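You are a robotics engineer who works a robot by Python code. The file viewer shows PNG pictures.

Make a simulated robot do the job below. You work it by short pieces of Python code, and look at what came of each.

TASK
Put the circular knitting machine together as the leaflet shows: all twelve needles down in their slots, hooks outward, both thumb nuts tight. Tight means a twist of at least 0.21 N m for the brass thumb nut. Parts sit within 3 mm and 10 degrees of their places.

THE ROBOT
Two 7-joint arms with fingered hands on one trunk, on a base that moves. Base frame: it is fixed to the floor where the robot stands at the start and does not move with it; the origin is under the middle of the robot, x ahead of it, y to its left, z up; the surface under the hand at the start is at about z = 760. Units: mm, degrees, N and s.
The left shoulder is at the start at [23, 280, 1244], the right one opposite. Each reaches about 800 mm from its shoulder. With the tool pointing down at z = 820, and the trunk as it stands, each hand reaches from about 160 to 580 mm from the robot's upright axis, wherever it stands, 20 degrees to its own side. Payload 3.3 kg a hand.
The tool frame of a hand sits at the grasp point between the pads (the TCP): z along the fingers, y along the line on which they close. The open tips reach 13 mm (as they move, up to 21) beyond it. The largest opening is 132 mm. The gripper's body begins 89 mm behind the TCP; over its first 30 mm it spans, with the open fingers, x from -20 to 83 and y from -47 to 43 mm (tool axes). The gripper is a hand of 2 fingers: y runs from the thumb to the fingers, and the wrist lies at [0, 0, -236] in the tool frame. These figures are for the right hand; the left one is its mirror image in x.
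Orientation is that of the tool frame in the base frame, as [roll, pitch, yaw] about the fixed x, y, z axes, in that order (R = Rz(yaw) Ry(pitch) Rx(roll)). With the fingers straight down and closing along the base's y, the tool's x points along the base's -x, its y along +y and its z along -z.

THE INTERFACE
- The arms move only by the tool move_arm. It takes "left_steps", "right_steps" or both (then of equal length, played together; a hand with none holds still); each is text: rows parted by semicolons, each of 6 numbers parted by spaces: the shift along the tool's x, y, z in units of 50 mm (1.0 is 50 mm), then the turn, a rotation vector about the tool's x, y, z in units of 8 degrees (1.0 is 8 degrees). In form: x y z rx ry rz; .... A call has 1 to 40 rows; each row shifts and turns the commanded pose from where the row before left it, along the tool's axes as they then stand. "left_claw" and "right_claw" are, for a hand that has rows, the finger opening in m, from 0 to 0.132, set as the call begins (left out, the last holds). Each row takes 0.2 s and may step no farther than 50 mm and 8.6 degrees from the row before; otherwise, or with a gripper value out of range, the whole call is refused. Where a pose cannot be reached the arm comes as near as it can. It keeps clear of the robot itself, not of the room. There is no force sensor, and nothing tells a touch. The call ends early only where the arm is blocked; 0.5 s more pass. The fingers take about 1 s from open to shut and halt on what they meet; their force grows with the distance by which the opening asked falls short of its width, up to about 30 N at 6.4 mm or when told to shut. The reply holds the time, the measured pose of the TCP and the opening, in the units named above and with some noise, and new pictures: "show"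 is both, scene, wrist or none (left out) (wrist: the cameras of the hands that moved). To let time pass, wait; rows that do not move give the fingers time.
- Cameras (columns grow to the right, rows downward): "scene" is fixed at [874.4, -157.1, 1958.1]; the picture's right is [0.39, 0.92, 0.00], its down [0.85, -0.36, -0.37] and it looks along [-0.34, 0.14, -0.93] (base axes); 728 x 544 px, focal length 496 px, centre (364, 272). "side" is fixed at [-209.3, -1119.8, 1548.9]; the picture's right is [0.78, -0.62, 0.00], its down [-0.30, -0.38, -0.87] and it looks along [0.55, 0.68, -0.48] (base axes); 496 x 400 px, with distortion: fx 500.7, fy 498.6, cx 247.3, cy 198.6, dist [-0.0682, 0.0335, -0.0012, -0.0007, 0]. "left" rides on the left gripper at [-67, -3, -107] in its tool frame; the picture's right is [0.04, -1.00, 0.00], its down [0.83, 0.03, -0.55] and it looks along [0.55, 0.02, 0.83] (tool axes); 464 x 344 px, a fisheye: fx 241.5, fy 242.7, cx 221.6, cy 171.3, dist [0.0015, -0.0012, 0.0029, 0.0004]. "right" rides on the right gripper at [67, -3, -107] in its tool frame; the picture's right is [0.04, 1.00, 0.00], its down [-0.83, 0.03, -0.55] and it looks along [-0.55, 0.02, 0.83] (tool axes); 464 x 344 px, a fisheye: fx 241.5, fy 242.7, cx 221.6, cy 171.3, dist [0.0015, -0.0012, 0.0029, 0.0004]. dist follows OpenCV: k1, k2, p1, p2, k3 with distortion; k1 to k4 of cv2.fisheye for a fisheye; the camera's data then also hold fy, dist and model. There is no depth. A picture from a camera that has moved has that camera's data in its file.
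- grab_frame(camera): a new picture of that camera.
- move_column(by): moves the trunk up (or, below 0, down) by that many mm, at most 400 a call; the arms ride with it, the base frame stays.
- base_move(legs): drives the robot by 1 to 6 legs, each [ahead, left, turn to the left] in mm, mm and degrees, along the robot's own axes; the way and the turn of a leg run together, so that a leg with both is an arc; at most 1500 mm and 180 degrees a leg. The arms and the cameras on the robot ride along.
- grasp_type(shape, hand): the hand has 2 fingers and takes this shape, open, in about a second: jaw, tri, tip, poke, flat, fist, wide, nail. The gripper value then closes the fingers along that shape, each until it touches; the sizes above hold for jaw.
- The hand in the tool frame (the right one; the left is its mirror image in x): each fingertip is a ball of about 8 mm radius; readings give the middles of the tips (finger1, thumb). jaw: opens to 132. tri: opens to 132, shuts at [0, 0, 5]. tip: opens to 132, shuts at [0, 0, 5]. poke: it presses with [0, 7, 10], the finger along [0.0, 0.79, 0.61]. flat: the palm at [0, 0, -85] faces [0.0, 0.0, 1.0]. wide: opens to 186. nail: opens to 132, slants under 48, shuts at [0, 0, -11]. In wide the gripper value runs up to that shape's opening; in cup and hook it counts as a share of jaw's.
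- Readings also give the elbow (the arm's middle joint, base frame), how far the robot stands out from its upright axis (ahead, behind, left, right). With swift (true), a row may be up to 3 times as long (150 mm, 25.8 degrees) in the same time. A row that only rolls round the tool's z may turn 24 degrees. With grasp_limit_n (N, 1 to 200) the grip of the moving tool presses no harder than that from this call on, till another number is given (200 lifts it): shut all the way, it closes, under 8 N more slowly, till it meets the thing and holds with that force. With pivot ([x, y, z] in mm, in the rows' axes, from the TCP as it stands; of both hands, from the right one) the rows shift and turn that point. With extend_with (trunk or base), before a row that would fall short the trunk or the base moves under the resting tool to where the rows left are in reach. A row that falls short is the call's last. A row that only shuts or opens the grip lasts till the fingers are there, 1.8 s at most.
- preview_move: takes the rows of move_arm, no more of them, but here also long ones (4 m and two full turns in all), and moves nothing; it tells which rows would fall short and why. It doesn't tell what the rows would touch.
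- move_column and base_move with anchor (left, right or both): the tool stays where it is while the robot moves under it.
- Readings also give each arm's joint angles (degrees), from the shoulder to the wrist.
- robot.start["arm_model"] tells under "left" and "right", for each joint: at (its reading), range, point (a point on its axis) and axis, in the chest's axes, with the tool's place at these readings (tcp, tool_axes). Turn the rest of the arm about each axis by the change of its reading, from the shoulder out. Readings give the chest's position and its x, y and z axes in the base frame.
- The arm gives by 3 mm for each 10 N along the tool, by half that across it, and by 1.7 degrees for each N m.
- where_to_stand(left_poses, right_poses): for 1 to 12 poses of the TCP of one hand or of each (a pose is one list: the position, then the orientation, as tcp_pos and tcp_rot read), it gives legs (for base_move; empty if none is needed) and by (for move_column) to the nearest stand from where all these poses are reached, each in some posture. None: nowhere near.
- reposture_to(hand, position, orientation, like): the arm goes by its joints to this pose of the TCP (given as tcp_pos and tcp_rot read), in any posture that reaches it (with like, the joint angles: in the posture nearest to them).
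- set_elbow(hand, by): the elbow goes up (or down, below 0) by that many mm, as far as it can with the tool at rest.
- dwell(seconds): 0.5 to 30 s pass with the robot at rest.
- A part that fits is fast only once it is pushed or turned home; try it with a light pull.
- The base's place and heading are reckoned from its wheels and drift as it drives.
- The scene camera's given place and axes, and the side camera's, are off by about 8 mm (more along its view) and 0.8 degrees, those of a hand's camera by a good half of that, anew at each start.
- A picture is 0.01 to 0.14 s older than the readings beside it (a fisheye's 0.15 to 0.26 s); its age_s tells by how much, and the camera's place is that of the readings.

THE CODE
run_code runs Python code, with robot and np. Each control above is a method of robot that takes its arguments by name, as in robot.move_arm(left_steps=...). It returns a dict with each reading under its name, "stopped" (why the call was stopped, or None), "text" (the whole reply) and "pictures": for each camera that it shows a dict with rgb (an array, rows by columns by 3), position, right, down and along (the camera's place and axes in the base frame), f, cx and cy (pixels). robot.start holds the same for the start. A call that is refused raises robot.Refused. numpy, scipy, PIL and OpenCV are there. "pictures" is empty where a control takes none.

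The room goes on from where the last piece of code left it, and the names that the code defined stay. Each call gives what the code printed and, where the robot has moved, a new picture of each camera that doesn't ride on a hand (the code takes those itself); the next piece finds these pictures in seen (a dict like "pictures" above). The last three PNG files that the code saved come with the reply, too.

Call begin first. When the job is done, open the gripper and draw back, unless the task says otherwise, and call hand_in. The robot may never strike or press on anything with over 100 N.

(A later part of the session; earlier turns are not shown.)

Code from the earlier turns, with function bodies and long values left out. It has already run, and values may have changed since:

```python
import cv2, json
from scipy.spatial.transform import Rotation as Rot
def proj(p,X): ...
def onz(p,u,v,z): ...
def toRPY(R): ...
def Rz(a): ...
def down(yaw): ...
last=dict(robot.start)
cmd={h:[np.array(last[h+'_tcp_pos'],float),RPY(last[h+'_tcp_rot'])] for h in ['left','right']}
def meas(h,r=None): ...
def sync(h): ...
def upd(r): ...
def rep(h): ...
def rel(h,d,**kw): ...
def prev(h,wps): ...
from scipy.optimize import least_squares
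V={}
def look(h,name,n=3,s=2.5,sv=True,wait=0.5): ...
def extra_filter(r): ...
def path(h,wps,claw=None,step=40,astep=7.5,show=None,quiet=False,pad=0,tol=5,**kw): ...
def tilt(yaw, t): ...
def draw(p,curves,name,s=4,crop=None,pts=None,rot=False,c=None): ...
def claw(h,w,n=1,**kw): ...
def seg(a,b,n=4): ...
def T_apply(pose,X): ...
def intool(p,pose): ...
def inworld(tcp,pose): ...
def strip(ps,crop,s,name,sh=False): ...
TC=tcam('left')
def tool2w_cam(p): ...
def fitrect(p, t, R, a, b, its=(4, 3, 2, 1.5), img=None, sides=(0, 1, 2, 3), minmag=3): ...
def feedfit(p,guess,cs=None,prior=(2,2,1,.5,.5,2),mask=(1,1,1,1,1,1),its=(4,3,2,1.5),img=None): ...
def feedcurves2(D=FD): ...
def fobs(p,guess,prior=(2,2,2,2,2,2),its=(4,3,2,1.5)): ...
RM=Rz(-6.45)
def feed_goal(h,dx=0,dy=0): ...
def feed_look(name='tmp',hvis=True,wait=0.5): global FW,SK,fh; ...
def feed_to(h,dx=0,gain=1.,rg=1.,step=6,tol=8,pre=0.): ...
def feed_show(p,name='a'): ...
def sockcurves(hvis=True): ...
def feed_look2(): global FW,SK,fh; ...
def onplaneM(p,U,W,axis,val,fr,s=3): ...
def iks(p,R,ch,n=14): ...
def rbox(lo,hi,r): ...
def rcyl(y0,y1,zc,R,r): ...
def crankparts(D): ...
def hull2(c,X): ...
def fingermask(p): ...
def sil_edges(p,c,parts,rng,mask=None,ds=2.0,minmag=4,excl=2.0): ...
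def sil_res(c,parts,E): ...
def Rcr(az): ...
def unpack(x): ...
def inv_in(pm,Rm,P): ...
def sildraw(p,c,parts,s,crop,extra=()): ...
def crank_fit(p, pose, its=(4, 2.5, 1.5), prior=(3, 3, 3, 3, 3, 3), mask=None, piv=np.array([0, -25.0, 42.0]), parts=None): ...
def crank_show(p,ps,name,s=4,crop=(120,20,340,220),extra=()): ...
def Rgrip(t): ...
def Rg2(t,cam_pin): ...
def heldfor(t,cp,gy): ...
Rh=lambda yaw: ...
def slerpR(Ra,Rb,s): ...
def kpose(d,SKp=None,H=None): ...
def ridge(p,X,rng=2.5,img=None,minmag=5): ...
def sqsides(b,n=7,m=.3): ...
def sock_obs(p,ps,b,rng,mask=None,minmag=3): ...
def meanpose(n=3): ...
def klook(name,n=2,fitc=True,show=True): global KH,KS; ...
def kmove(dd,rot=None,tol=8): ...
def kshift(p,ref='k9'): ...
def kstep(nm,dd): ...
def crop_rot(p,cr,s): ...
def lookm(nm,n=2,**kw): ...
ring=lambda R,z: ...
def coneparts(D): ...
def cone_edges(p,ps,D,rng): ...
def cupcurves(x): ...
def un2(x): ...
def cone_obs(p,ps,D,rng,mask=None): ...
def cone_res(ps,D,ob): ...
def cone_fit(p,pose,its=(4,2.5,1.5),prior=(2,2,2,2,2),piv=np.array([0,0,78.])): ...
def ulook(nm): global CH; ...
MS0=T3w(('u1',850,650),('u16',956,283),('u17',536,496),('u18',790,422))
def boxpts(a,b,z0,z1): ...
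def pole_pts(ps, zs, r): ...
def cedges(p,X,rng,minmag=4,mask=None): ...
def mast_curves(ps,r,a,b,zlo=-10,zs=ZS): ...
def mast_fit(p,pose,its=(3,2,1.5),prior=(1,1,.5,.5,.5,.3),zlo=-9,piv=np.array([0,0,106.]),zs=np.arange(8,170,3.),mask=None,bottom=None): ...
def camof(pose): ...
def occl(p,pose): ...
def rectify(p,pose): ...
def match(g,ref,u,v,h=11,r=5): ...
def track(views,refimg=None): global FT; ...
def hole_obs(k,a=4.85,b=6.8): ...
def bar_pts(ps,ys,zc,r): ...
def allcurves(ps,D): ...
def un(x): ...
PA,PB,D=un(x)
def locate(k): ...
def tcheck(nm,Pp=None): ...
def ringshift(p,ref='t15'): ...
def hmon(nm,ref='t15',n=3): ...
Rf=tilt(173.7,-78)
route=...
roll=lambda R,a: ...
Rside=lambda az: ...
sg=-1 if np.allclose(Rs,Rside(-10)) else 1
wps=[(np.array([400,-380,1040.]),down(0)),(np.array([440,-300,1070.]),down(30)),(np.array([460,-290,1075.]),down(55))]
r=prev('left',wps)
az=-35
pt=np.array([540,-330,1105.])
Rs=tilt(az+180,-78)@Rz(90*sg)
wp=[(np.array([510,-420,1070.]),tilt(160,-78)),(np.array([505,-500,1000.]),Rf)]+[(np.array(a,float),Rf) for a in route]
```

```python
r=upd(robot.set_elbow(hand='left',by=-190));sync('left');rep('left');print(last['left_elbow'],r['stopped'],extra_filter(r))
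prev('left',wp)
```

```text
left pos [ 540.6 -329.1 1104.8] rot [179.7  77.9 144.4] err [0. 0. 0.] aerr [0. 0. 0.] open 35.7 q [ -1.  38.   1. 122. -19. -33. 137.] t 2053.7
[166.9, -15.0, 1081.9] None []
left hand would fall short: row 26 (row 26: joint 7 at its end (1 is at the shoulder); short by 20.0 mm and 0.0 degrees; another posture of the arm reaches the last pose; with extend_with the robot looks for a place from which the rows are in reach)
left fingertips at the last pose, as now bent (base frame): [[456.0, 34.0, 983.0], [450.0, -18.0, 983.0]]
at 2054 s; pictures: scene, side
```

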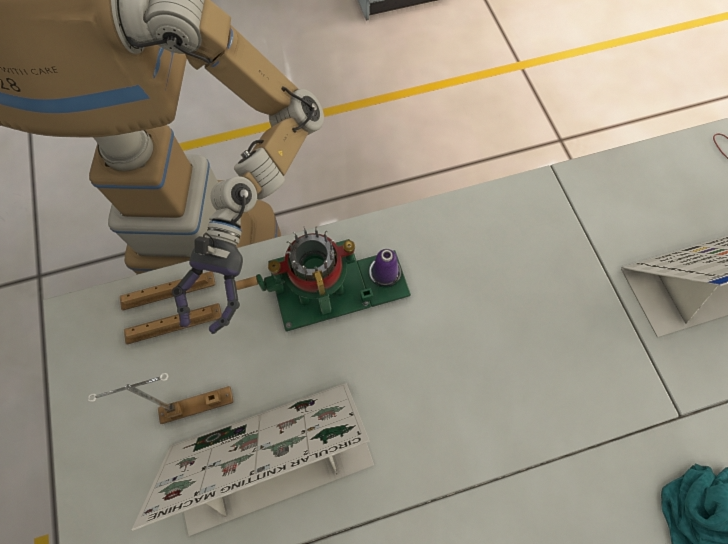

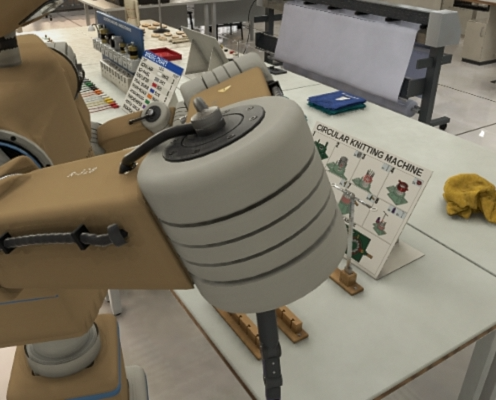

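```python
def safe(wps,**kw):
    r=prev('left',wps)
    if 'every row' not in r['text']: raise RuntimeError('preview short')
    path('left',wps,**kw);print('   elbow',last['left_elbow'])
safe([(np.array([585,-300,1075.]),Rf)],step=20,astep=4,claw=2)
safe([(np.array([585,-200,1075.]),Rf)],step=12)
safe([(np.array([580,-100,1075.]),Rf)],step=12)
safe([(np.array([565,-20,1075.]),Rf)],step=12)
safe([(np.array([520,2,1065.]),Rf)],step=12)
lookm('w0',s=3)
```

```text
every row is in reach
left fingertips at the last pose, as now bent (base frame): [[592.0, -276.0, 1074.0], [586.0, -327.0, 1074.0]]
left pos [ 582.8 -301.7 1075.7] rot [-179.8   78.1  173.9] err [-2.2 -1.7  0.7] aerr [-0.05 -0.09  0.  ] open 0.0 q [  7.  10. -11. 113.  34. -41.  84.] t 2055.9
   elbow [140.1, -154.0, 1025.8]
every row is in reach
left fingertips at the last pose, as now bent (base frame): [[588.0, -196.0, 1074.0], [587.0, -206.0, 1074.0]]
left pos [ 583.5 -201.2 1074.9] rot [-179.5   78.   174.3] err [-1.5 -1.2 -0.1] aerr [-0.1   0.01  0.11] open 0.0 q [ -5.  24.   5. 118.  12. -41. 110.] t 2058.1
   elbow [121.2, -63.8, 1042.6]
every row is in reach
left fingertips at the last pose, as now bent (base frame): [[583.0, -96.0, 1074.0], [582.0, -106.0, 1074.0]]
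left pos [ 579.2 -101.4 1073.8] rot [-179.4   78.   174.3] err [-0.8 -1.4 -1.2] aerr [-0.12  0.01  0.01] open 0.0 q [-20.  36.  22. 116.  -4. -30. 132.] t 2060.3
   elbow [95.7, 13.1, 1085.8]
every row is in reach
left fingertips at the last pose, as now bent (base frame): [[568.0, -16.0, 1073.0], [567.0, -26.0, 1073.0]]
left pos [ 562.1  -21.1 1073.2] rot [-179.5   77.9  174.2] err [-2.9 -1.1 -1.8] aerr [-0.09  0.11  0.01] open 0.0 q [-32.  40.  37. 111. -11. -17. 142.] t 2062.3
   elbow [62.7, 50.4, 1117.6]
every row is in reach
left fingertips at the last pose, as now bent (base frame): [[523.0, 6.0, 1063.0], [522.0, -4.0, 1063.0]]
left pos [ 518.     1.  1064.4] rot [-179.5   77.9  174.2] err [-2.  -1.  -0.6] aerr [-0.09  0.11  0.01] open 0.0 q [-42.  34.  43. 114. -10. -12. 141.] t 2063.8
   elbow [18.3, 51.4, 1125.4]
at 2065 s; pictures: scene, side, w0.png
```

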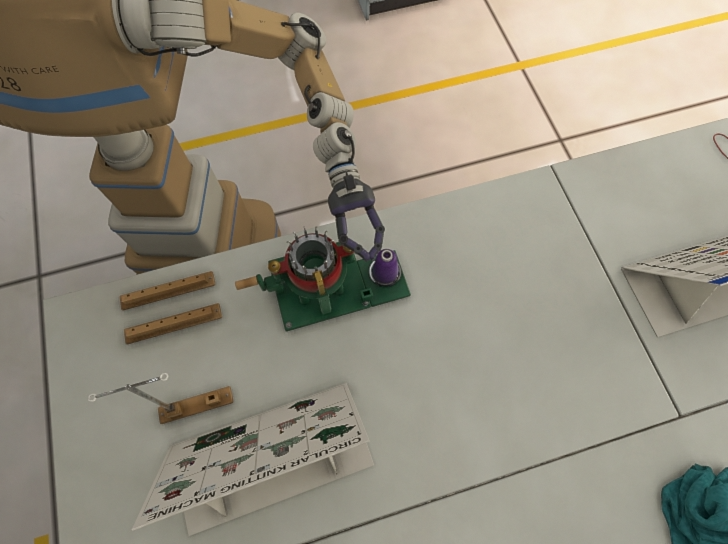

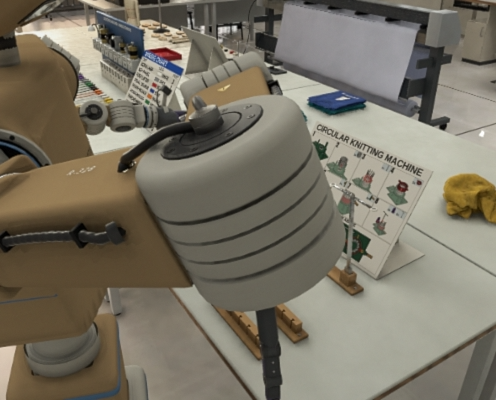

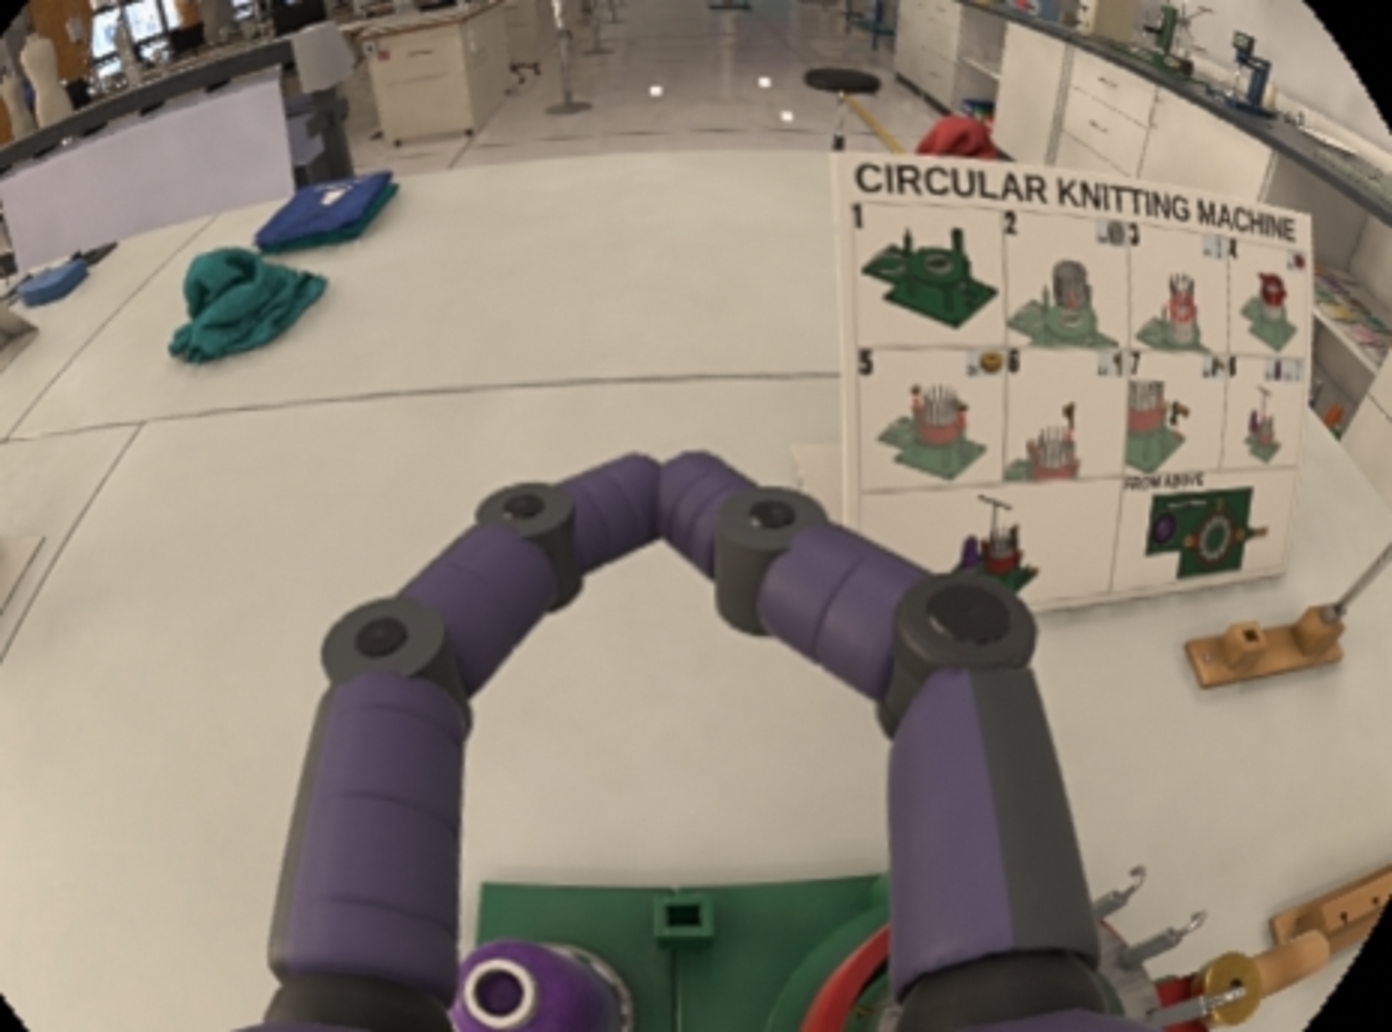

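```python
safe([(np.array([518,2,1000.]),Rf)],step=12)
lookm('w1',n=3,s=3)
for k in ('w0','w1'):
    c=tool2w_cam(V[k]);g=cv2.GaussianBlur(V[k]['rgb'][...,1].astype(float),(0,0),2);u,v=proj(c,MS0)[0].astype(int);sub=g[v-8:v+9,u-10:u+11];j,i=np.unravel_index(sub.argmin(),sub.shape)
    t=onz(c,u-10+i,v-8+j,805.3);res=fitrect(V[k],t,RM,5.4,8.35,its=(2,1.5,1.2),img=V[k]['rgb'][...,1].astype(float));print(k,[np.round(a,2) for a in res])
MS1=res[0]
safe([(np.array([520,2,1075.]),Rf),(np.array([565,-20,1075.]),Rf)],step=15)
safe([(np.array([580,-100,1075.]),Rf),(np.array([580,-300,1075.]),Rf)],step=20)
safe([(np.array([505,-370,1070.]),Rf),(np.array([490,-497,1040.]),Rf),(np.array([510,-499,995.]),Rf)],step=15,claw=40)
lookm('w2',s=3)
```

```text
every row is in reach
left fingertips at the last pose, as now bent (base frame): [[521.0, 6.0, 998.0], [520.0, -4.0, 998.0]]
left pos [514.9   0.2 998.3] rot [-179.4   78.   174.4] err [-3.1 -1.8 -1.7] aerr [-0.12  0.01  0.11] open 0.0 q [-36.  30.  35. 103.  -6.  -3. 132.] t 2066.8
   elbow [18.2, 28.4, 1099.9]
w0 [array([510.44,   4.03, 805.3 ]), array([5.3 , 7.75]), np.float64(0.76)]
w1 [array([510.87,   3.12, 805.3 ]), array([5.31, 8.12]), np.float64(-0.1)]
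every row is in reach
left fingertips at the last pose, as now bent (base frame): [[568.0, -16.0, 1073.0], [567.0, -26.0, 1073.0]]
left pos [ 562.1  -20.8 1073.4] rot [-179.4   78.   174.3] err [-2.9 -0.8 -1.6] aerr [-0.12  0.01  0.01] open 0.0 q [-32.  40.  37. 111. -10. -17. 142.] t 2071.8
   elbow [65.7, 51.8, 1121.1]
every row is in reach
left fingertips at the last pose, as now bent (base frame): [[583.0, -296.0, 1074.0], [582.0, -306.0, 1074.0]]
left pos [ 578.3 -301.2 1074.2] rot [-179.7   78.2  174.1] err [-1.7 -1.2 -0.8] aerr [-0.08 -0.19  0.11] open 0.0 q [  6.   9. -11. 114.  34. -40.  83.] t 2075.9
   elbow [135.5, -158.0, 1025.6]
every row is in reach
left fingertips at the last pose, as now bent (base frame): [[513.0, -495.0, 995.0], [512.0, -505.0, 995.0]]
left pos [ 507.  -501.5  994.2] rot [-179.9   78.2  173.9] err [-3.  -2.5 -0.8] aerr [-0.04 -0.2   0.1 ] open 38.8 q [ 24.  -5. -57.  72.  72. -28.  96.] t 2081.3
   elbow [165.9, -267.4, 1051.7]
at 2083 s; pictures: scene, side, w1.png, w2.png
```

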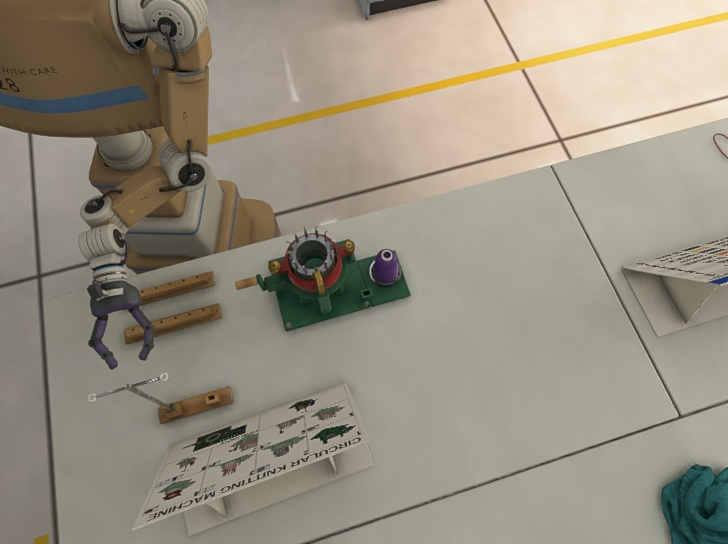

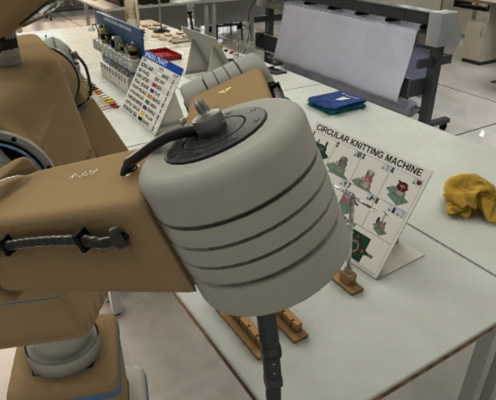

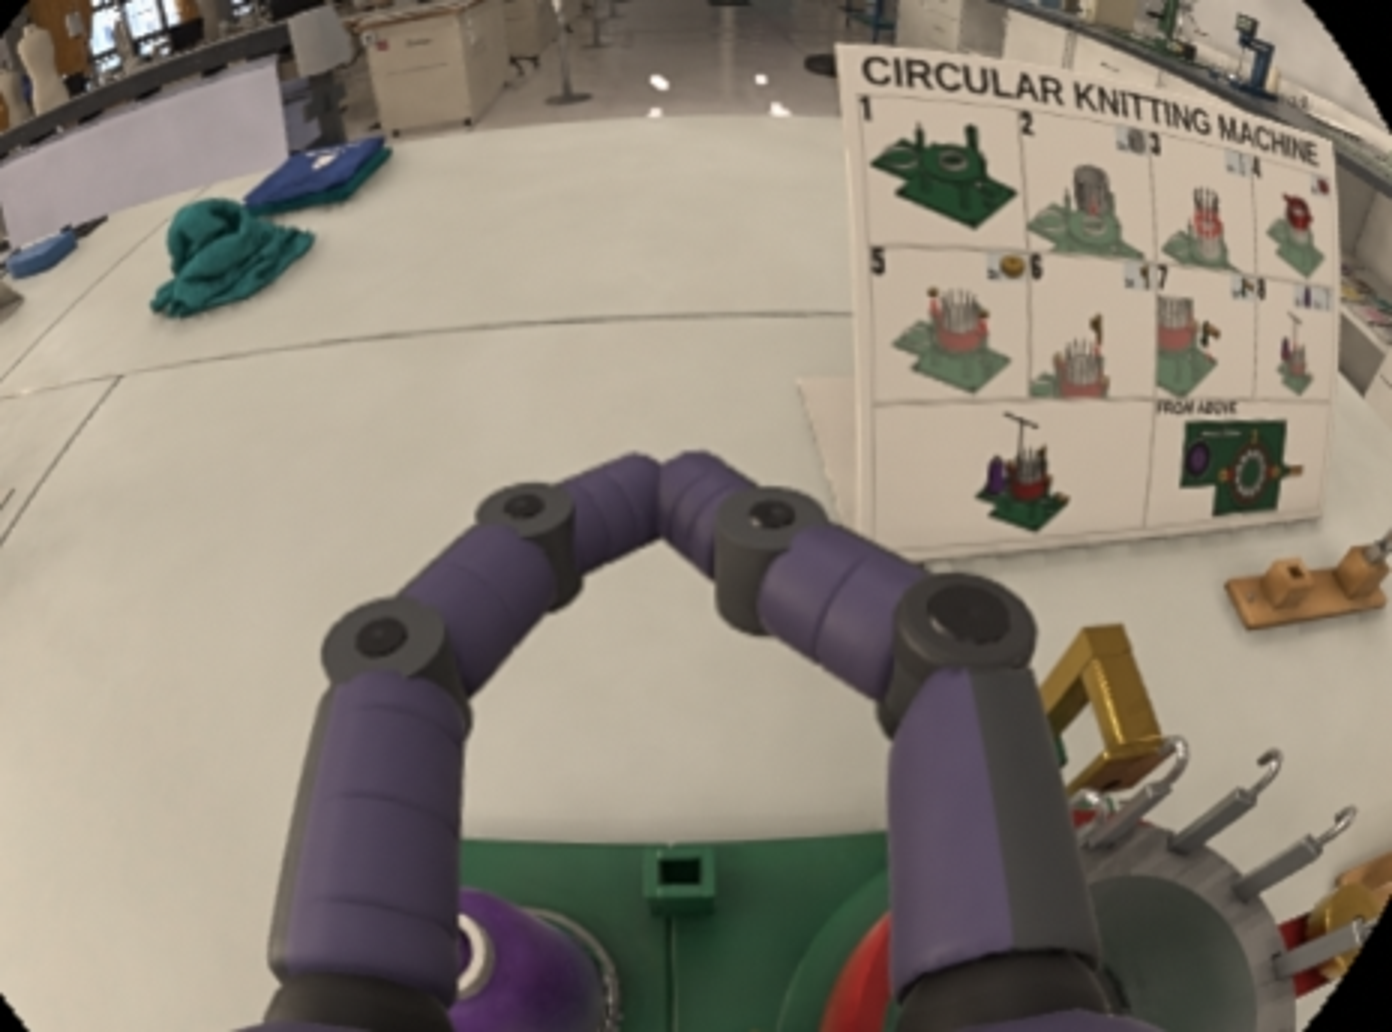

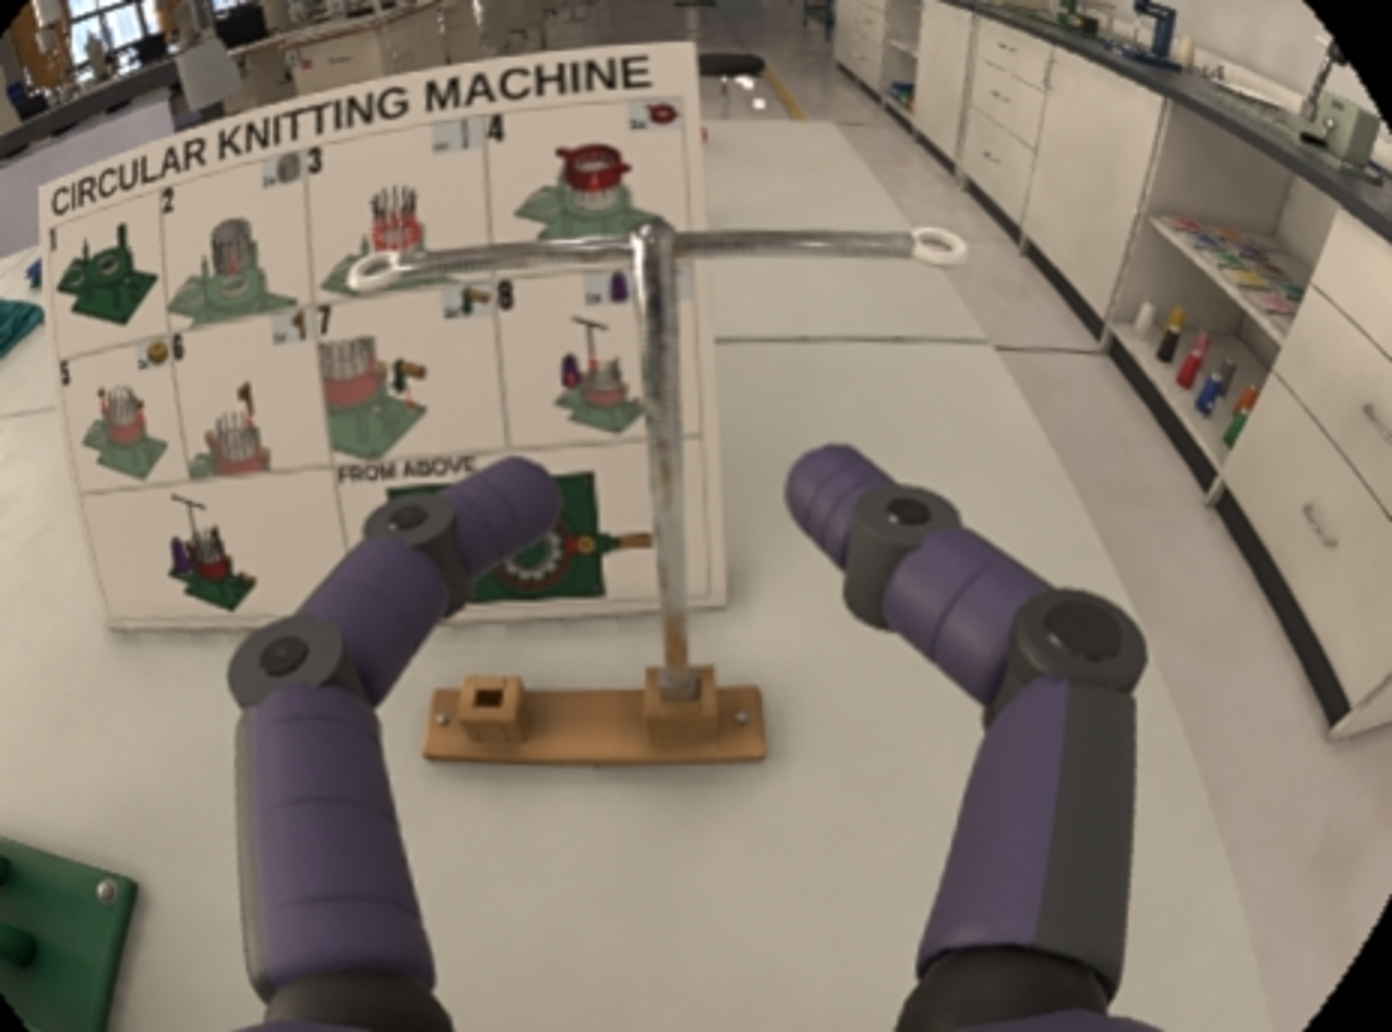

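```python
def fmask(p):
    m=cv2.morphologyEx(fingermask(p).astype(np.uint8),cv2.MORPH_OPEN,np.ones((13,13),np.uint8));return cv2.dilate(m,np.ones((15,15),np.uint8))>0
def mfit(p,pose,its=(4,2.5,1.5),prior=(3,3,.3,1,1,2),piv=np.array([0,0,106.]),mask=None,zlo=-9,bottom=None):
    m=fmask(p) if mask is None else mask;D=[4.87,4.9,8.15,198.8,3.0]
    def mk(x):
        R=pose[1]@Rot.from_rotvec(np.radians(x[3:])).as_matrix();return pose[0]+pose[1]@(piv+x[:3])-R@piv,R
    def cv(ps):
        cs=mast_curves(ps,*D[:3],zlo=zlo,zs=np.r_[np.arange(10,130,6.),np.arange(130,190,3.)])
        for ys in (np.arange(-60,-9,3.),np.arange(10,61,3.)): cs+=bar_pts(ps,ys,D[3],D[4])
        if bottom is not None: cs.append(T_apply(ps,seg([-D[1],-6,bottom],[-D[1],6,bottom],8)))
        return cs
    x=np.zeros(6)
    for rg in its:
        O=[cedges(p,X,rg,mask=m if j<6 else None) for j,X in enumerate(cv(mk(x)))]
        def f(x):
            r=[((proj(TC,X[[e[0] for e in E]])-np.array([e[1] for e in E]))*np.array([e[2] for e in E])).sum(1)*(1 if (2<=j<6 or j>9) else .5) for j,(X,E) in enumerate(zip(cv(mk(x)),O)) if E]
            return np.concatenate(r+[x/np.array(prior)*.5])
        s=least_squares(f,x,loss='soft_l1',f_scale=.3);x=s.x
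    return mk(x),x,float(np.median(np.abs(s.fun))),cv(mk(x))
pose=locate('w2');p=V['w2']
ps,x,r,cs=mfit(p,inv_in(*pose,PB),its=(7,4,2.5,1.5));print(x.round(2),r);PC=inworld(p['tcp'],ps);print(PC[0],toRPY(PC[1]),T_apply(PC,np.array([[0,0,173.],[0,0,198.8]])))
draw(p,cs,'w2',s=2.5,c=TC)
G=T_apply(PC,np.array([[0,0,173.]]))[0];off=cmd['left'][0]-p['tcp'][0];print(off)
pt=G+Rf@np.array([0,0,10.])+off*.7
safe([(pt-40*RM[:,0],Rf),(pt,Rf)],step=8)
lookm('w3',s=2.5)
```

```text
loc w2 [-0.63  0.34 -1.98  0.1   0.01  0.21] 75 20 0.32
[-0.46 -0.72 -0.01  0.21  0.   -0.37] 0.07574162614413593
[ 586.71 -508.03  816.42] [-0.05 -3.75 -6.22] [[ 575.47 -506.67  989.05]
 [ 573.79 -506.46 1014.8 ]]
[1.73 2.4  0.2 ]
every row is in reach
left fingertips at the last pose, as now bent (base frame): [[594.0, -480.0, 986.0], [587.0, -537.0, 986.0]]
left pos [ 584.7 -507.2  986.9] rot [-179.9   78.1  174. ] err [-1.7  -1.14 -0.21] aerr [-0.03 -0.1   0.2 ] open 38.8 q [ 33.  -7. -48.  54.  56. -24. 108.] t 2085.2
   elbow [198.3, -289.5, 1078.4]
at 2087 s; pictures: scene, side, w2.png, w3.png
```

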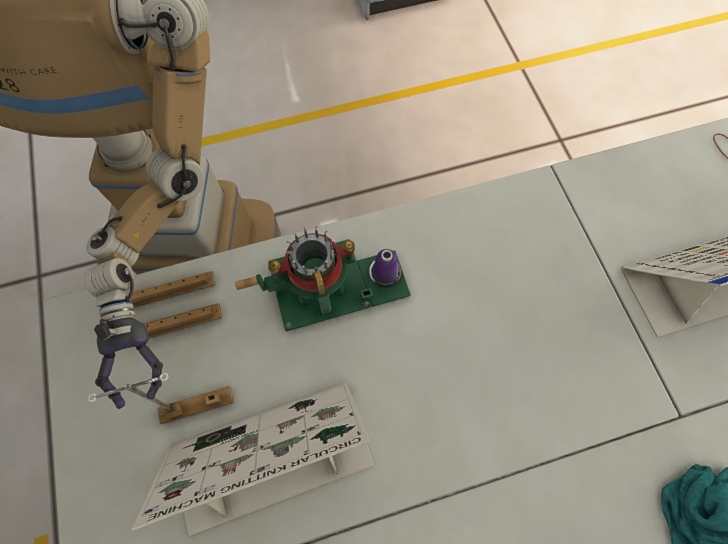

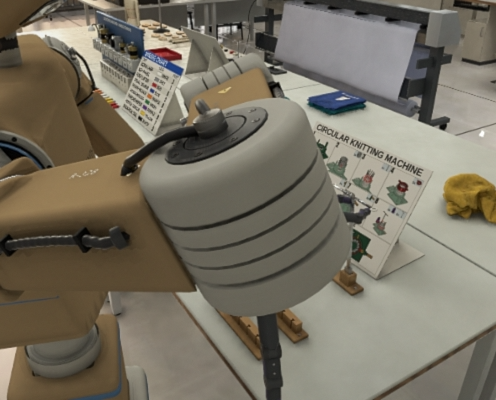

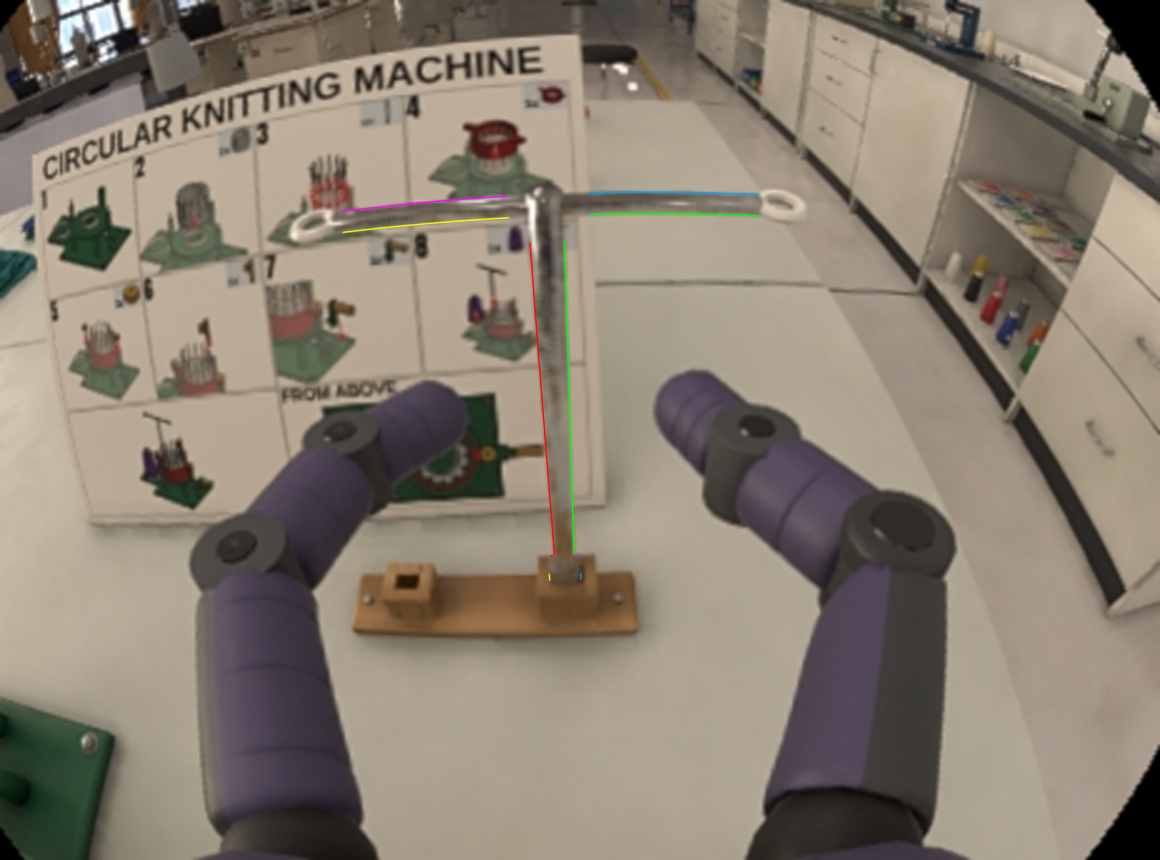

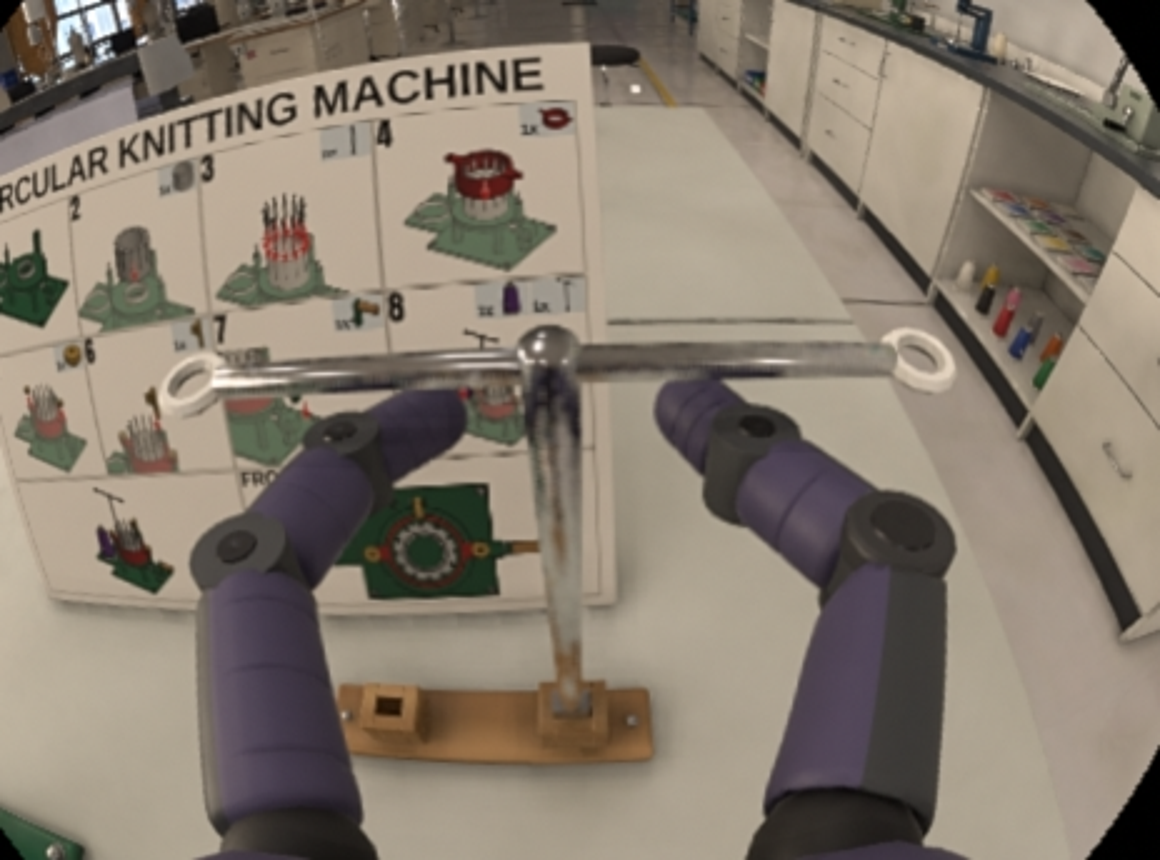

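```python
p=V['w3'];ps,x,r,cs=mfit(p,intool(p,PC),its=(5,3,1.5),prior=(1.5,1.5,1,.3,.3,1));print(x.round(2),r);MH=ps
def mlook(nm,n=3,wait=.5,its=(6,3,1.5),prior=(4,3,4,2,2,3),show=True,**kw):
    global MH
    p=look('left',nm,n=n,sv=False,wait=wait)
    MH,x,r,cs=mfit(p,MH,its=its,prior=prior,piv=np.array([0,0,198.8]),**kw)
    W_=inworld(p['tcp'],MH)
    print(nm,'bar in tool',T_apply(MH,np.array([[0,0,198.8]]))[0].round(1),'rpy',toRPY(W_[1]).round(1) if hasattr(toRPY(W_[1]),'round') else toRPY(W_[1]),'foot top',W_[0].round(1),'d',x.round(1),round(r,2),'open',last['left_opening'])
    if show: draw(p,cs,nm,s=3,c=TC,crop=(40,100,420,344))
    return p
claw('left',14,2)
claw('left',0,1,grasp_limit_n=5)
claw('left',0,1,grasp_limit_n=200)
p=mlook('w4',show=False);PC=inworld(p['tcp'],MH)
rel('left',[-1,0,7],step=2,quiet=True);MH=intool(dict(tcp=meas('left')),PC)
p=mlook('w5')
rel('left',[0,0,8],step=1.5,quiet=True);MH=(MH[0]+Rf.T@np.array([0,0,-4.]),MH[1])
p=mlook('w6',its=(10,6,3,1.5))
```

```text
[ 1.6   1.81  0.26  0.17 -1.69  0.23] 0.09062176339725891
open 14.9 [[-0.7, 14.1, 5.0], [0.1, -15.9, 4.0]]  
open 0.0 [[-0.4, 6.3, 4.4], [0.0, -7.6, 3.8]]  
open 0.0 [[0.2, 3.5, 4.3], [-0.2, -5.6, 3.8]]  
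w4 bar in tool [-24.8   0.4 -19.5] rpy [-0.  -5.5 -6. ] foot top [ 590.2 -507.   818.2] d [-0.   0.  -0.6 -0.1 -0.1  0. ] 0.07 open 0.0
w5 bar in tool [-18.2   0.3 -18. ] rpy [ 0.  -5.6 -6. ] foot top [ 591.2 -506.4  818.4] d [ 0.6  0.4  0.4  0.  -0.1 -0.1] 0.06 open 0.0
w6 bar in tool [-12.9   0.5 -16.5] rpy [-0.5 -5.3 -6. ] foot top [ 589.4 -508.4  820. ] d [ 0.3  0.2 -1.5 -0.5  0.4  0. ] 0.11 open 0.0
at 2094 s; pictures: scene, side, w5.png, w6.png
```

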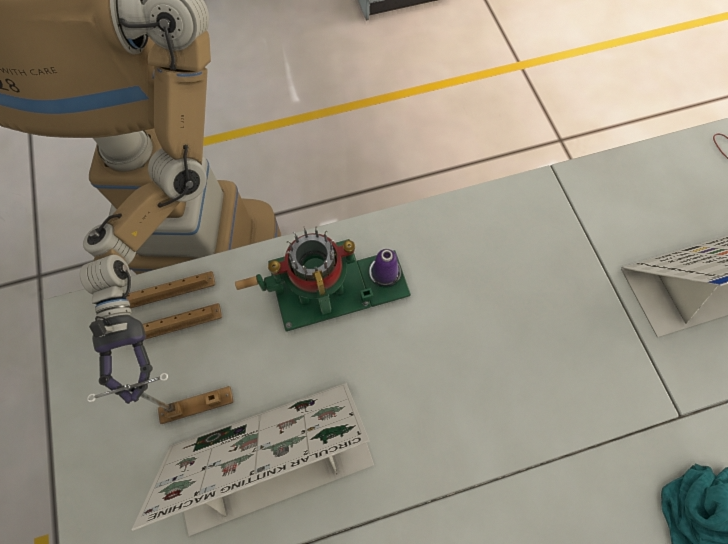

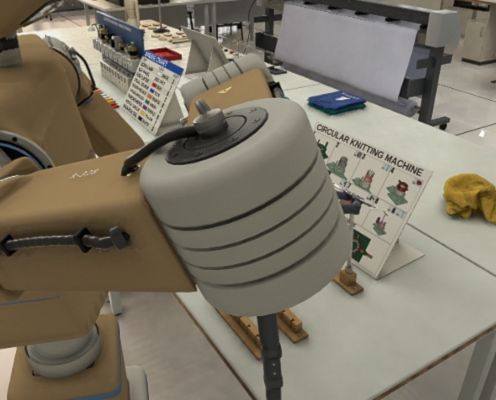

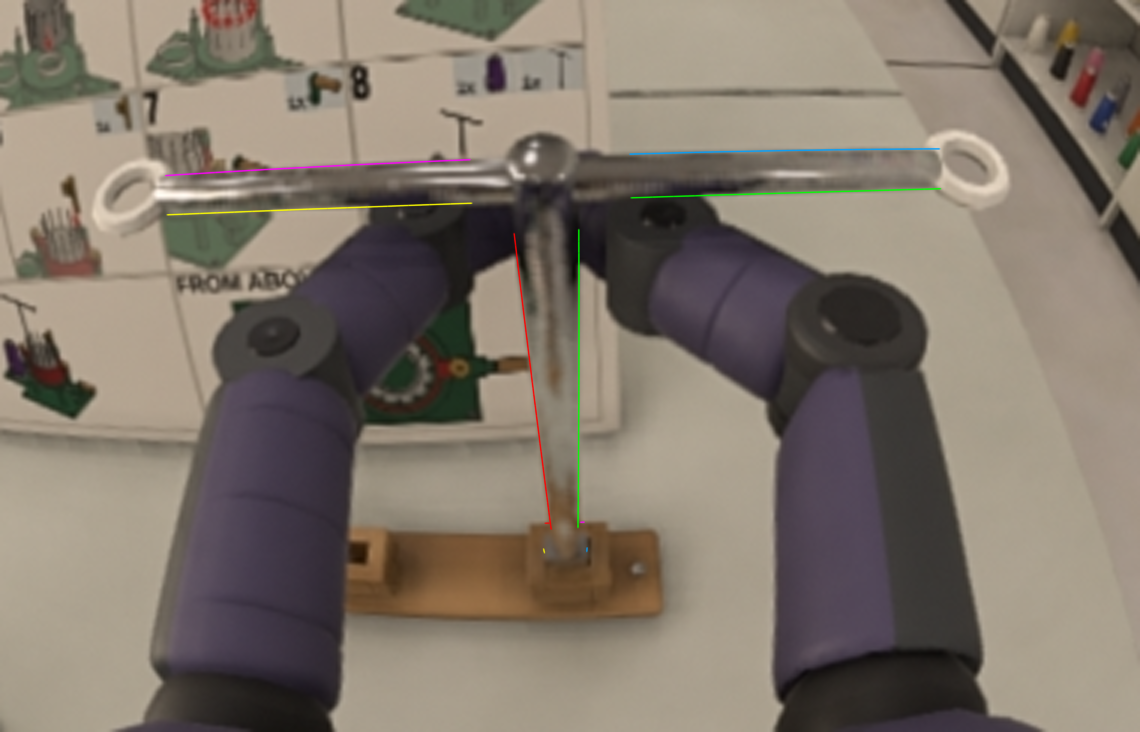

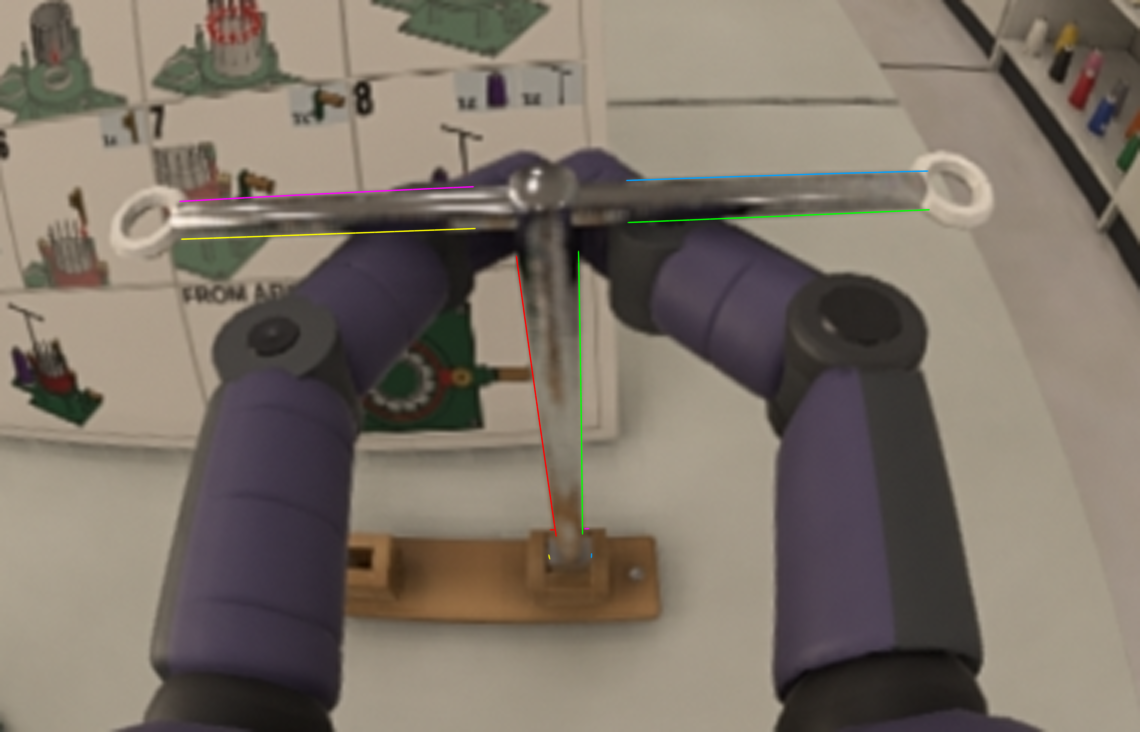

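```python
rel('left',[0,0,4],step=1.5,quiet=True)
p=mlook('w7',show=False)
rel('left',RM@np.array([15,-.5,2]),step=1.5,quiet=True)
MH=(MH[0]+Rf.T@RM@np.array([-13,0,0.]),Rot.from_rotvec(np.radians(Rf.T@RM@np.array([0,3.75,0]))).as_matrix()@MH[1])
p=mlook('w8')
upd(robot.dwell(seconds=6))
p=mlook('w9')
strip([V[k] for k in ('w6','w7','w8','w9')],(205,255,255,315),9,'o',sh=True)
```

```text
w7 bar in tool [-12.9   0.9 -16.7] rpy [-0.6 -5.  -6.5] foot top [ 587.8 -509.3  824.6] d [-0.3  0.4  0.1 -0.1  0.2 -0.5] 0.09 open 0.0
w8 bar in tool [-12.3   0.9 -15.6] rpy [-0.5 -0.9 -6.6] foot top [ 590.  -509.2  825.4] d [ 1.   0.1 -1.5  0.1  0.4 -0.1] 0.11 open 0.0
w9 bar in tool [-12.5   0.9 -15.7] rpy [-0.6 -0.8 -6.7] foot top [ 590.1 -508.5  825.6] d [-0.1 -0.   0.2 -0.1  0.1 -0. ] 0.09 open 0.0
at 2106 s; pictures: scene, side, w8.png, w9.png, o.png
```

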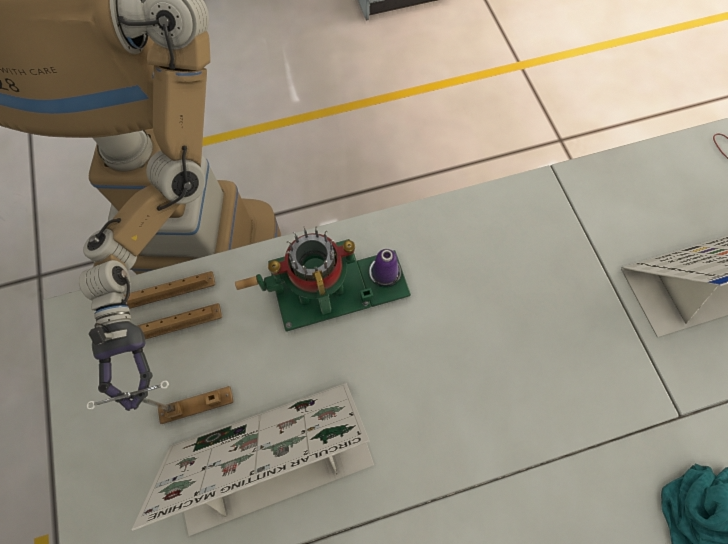

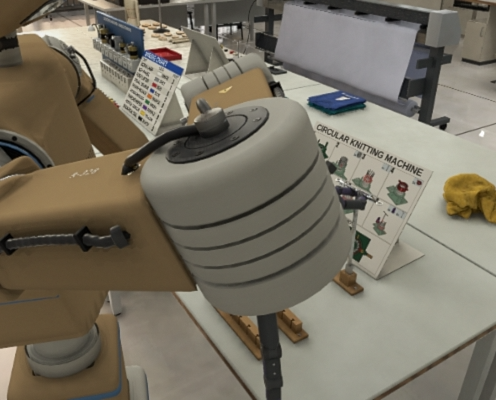

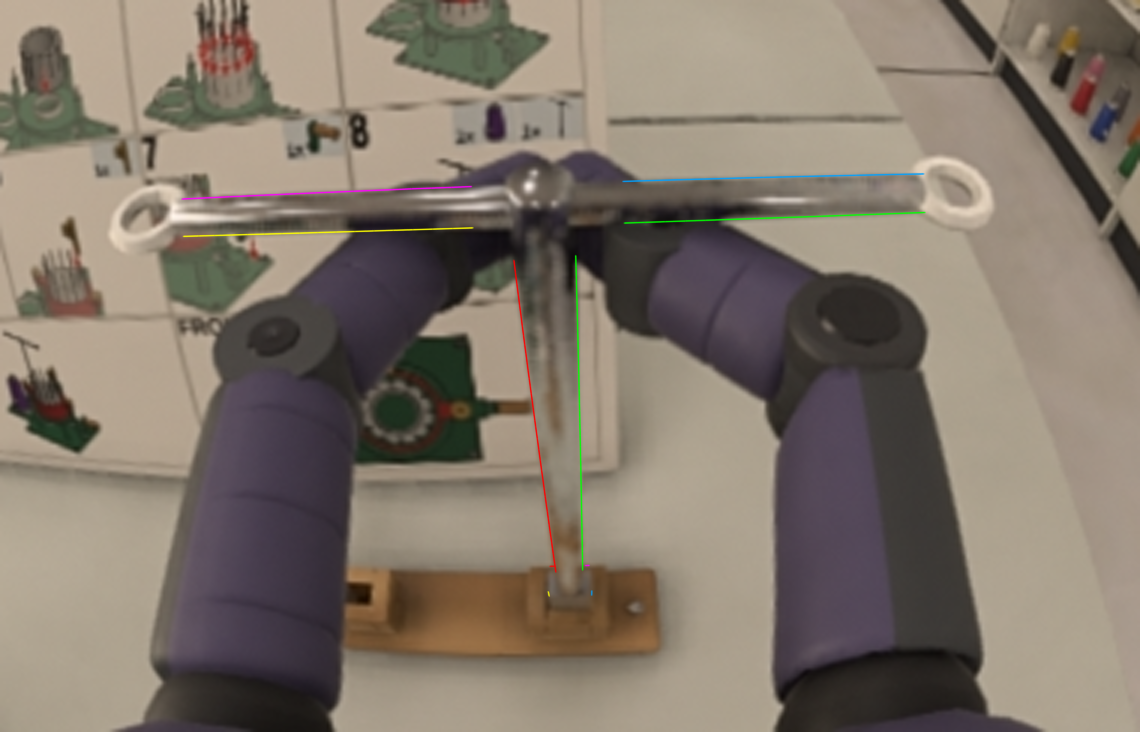

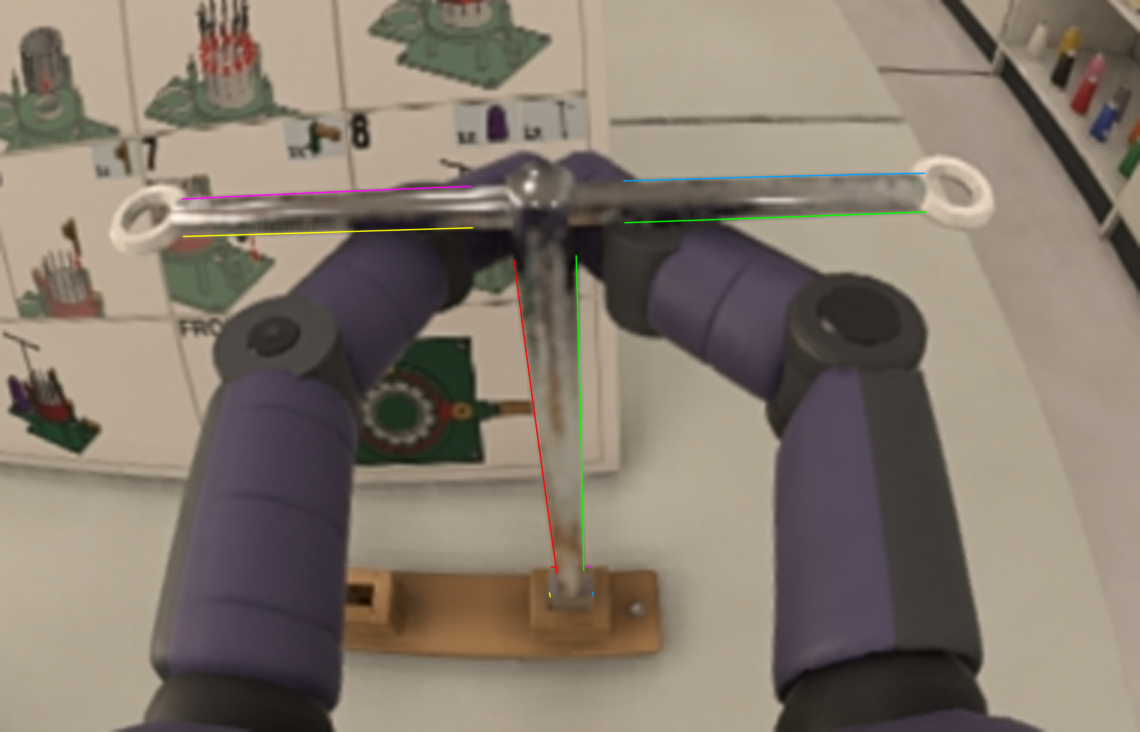

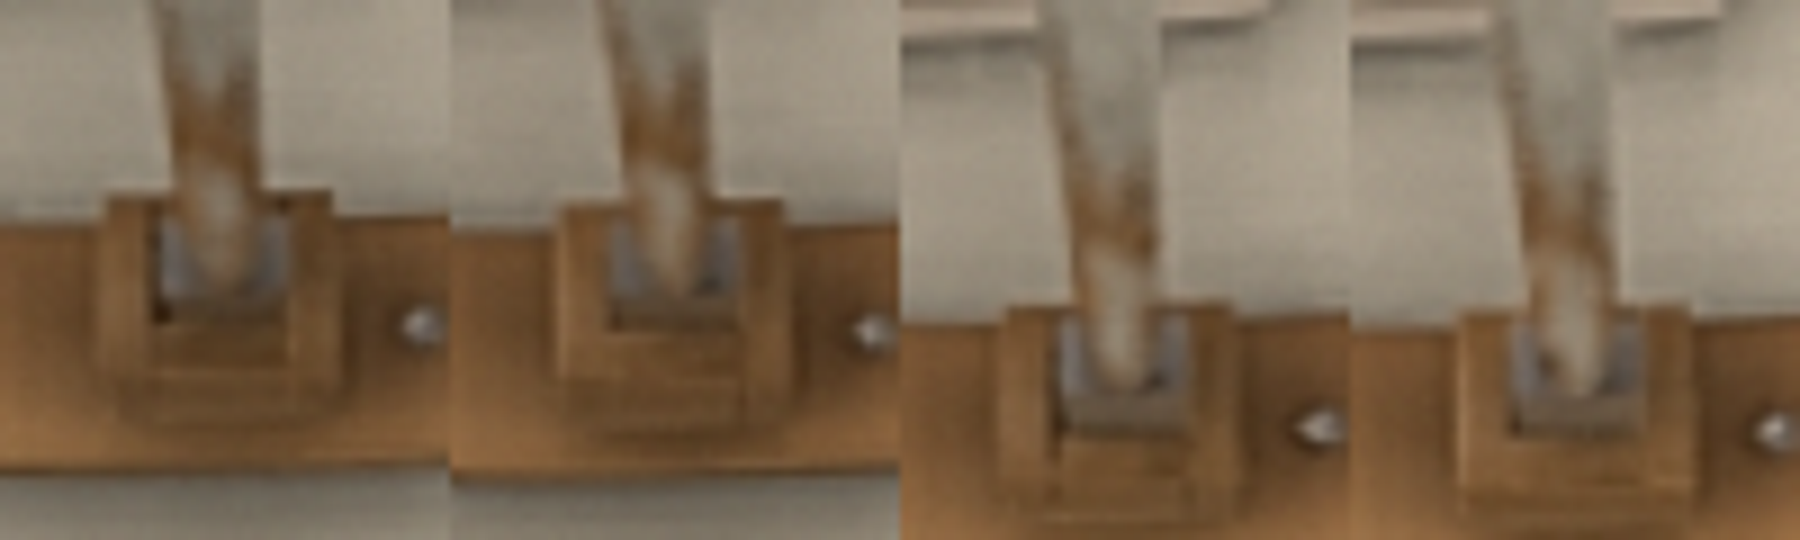

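```python
def smooth(dv,T):
    # smooth straight move in T seconds
    n=max(2,int(round(T/.2)));s=np.arange(1,n+1)/n;s=s-np.sin(2*np.pi*s)/(2*np.pi);pc,Rc=cmd['left']
    return path('left',[(pc+np.array(dv,float)*a,Rc) for a in s],step=49,quiet=True)
smooth([0,0,18],2.4)
p=mlook('w10',show=False)
smooth([0,0,32],4)
fr=[look('left','tmp',n=1,sv=False,wait=0) for i in range(8)]
strip(fr,(208,265,252,330),5.4,'o',sh=True)
p=mlook('w11',zlo=-40)
```

```text
w10 bar in tool [-11.8   1.  -14.6] rpy [-0.7  0.2 -6.7] foot top [ 587.9 -509.1  843.1] d [ 0.9  0.1 -0.9 -0.1  0.9 -0. ] 0.09 open 0.0
w11 bar in tool [-11.2   0.9 -13.6] rpy [-0.6  0.9 -6.8] foot top [ 585.  -508.1  874.4] d [ 0.9 -0.  -0.8  0.2  0.7 -0.1] 0.1 open 0.0
at 2113 s; pictures: scene, side, o.png, w11.png
```

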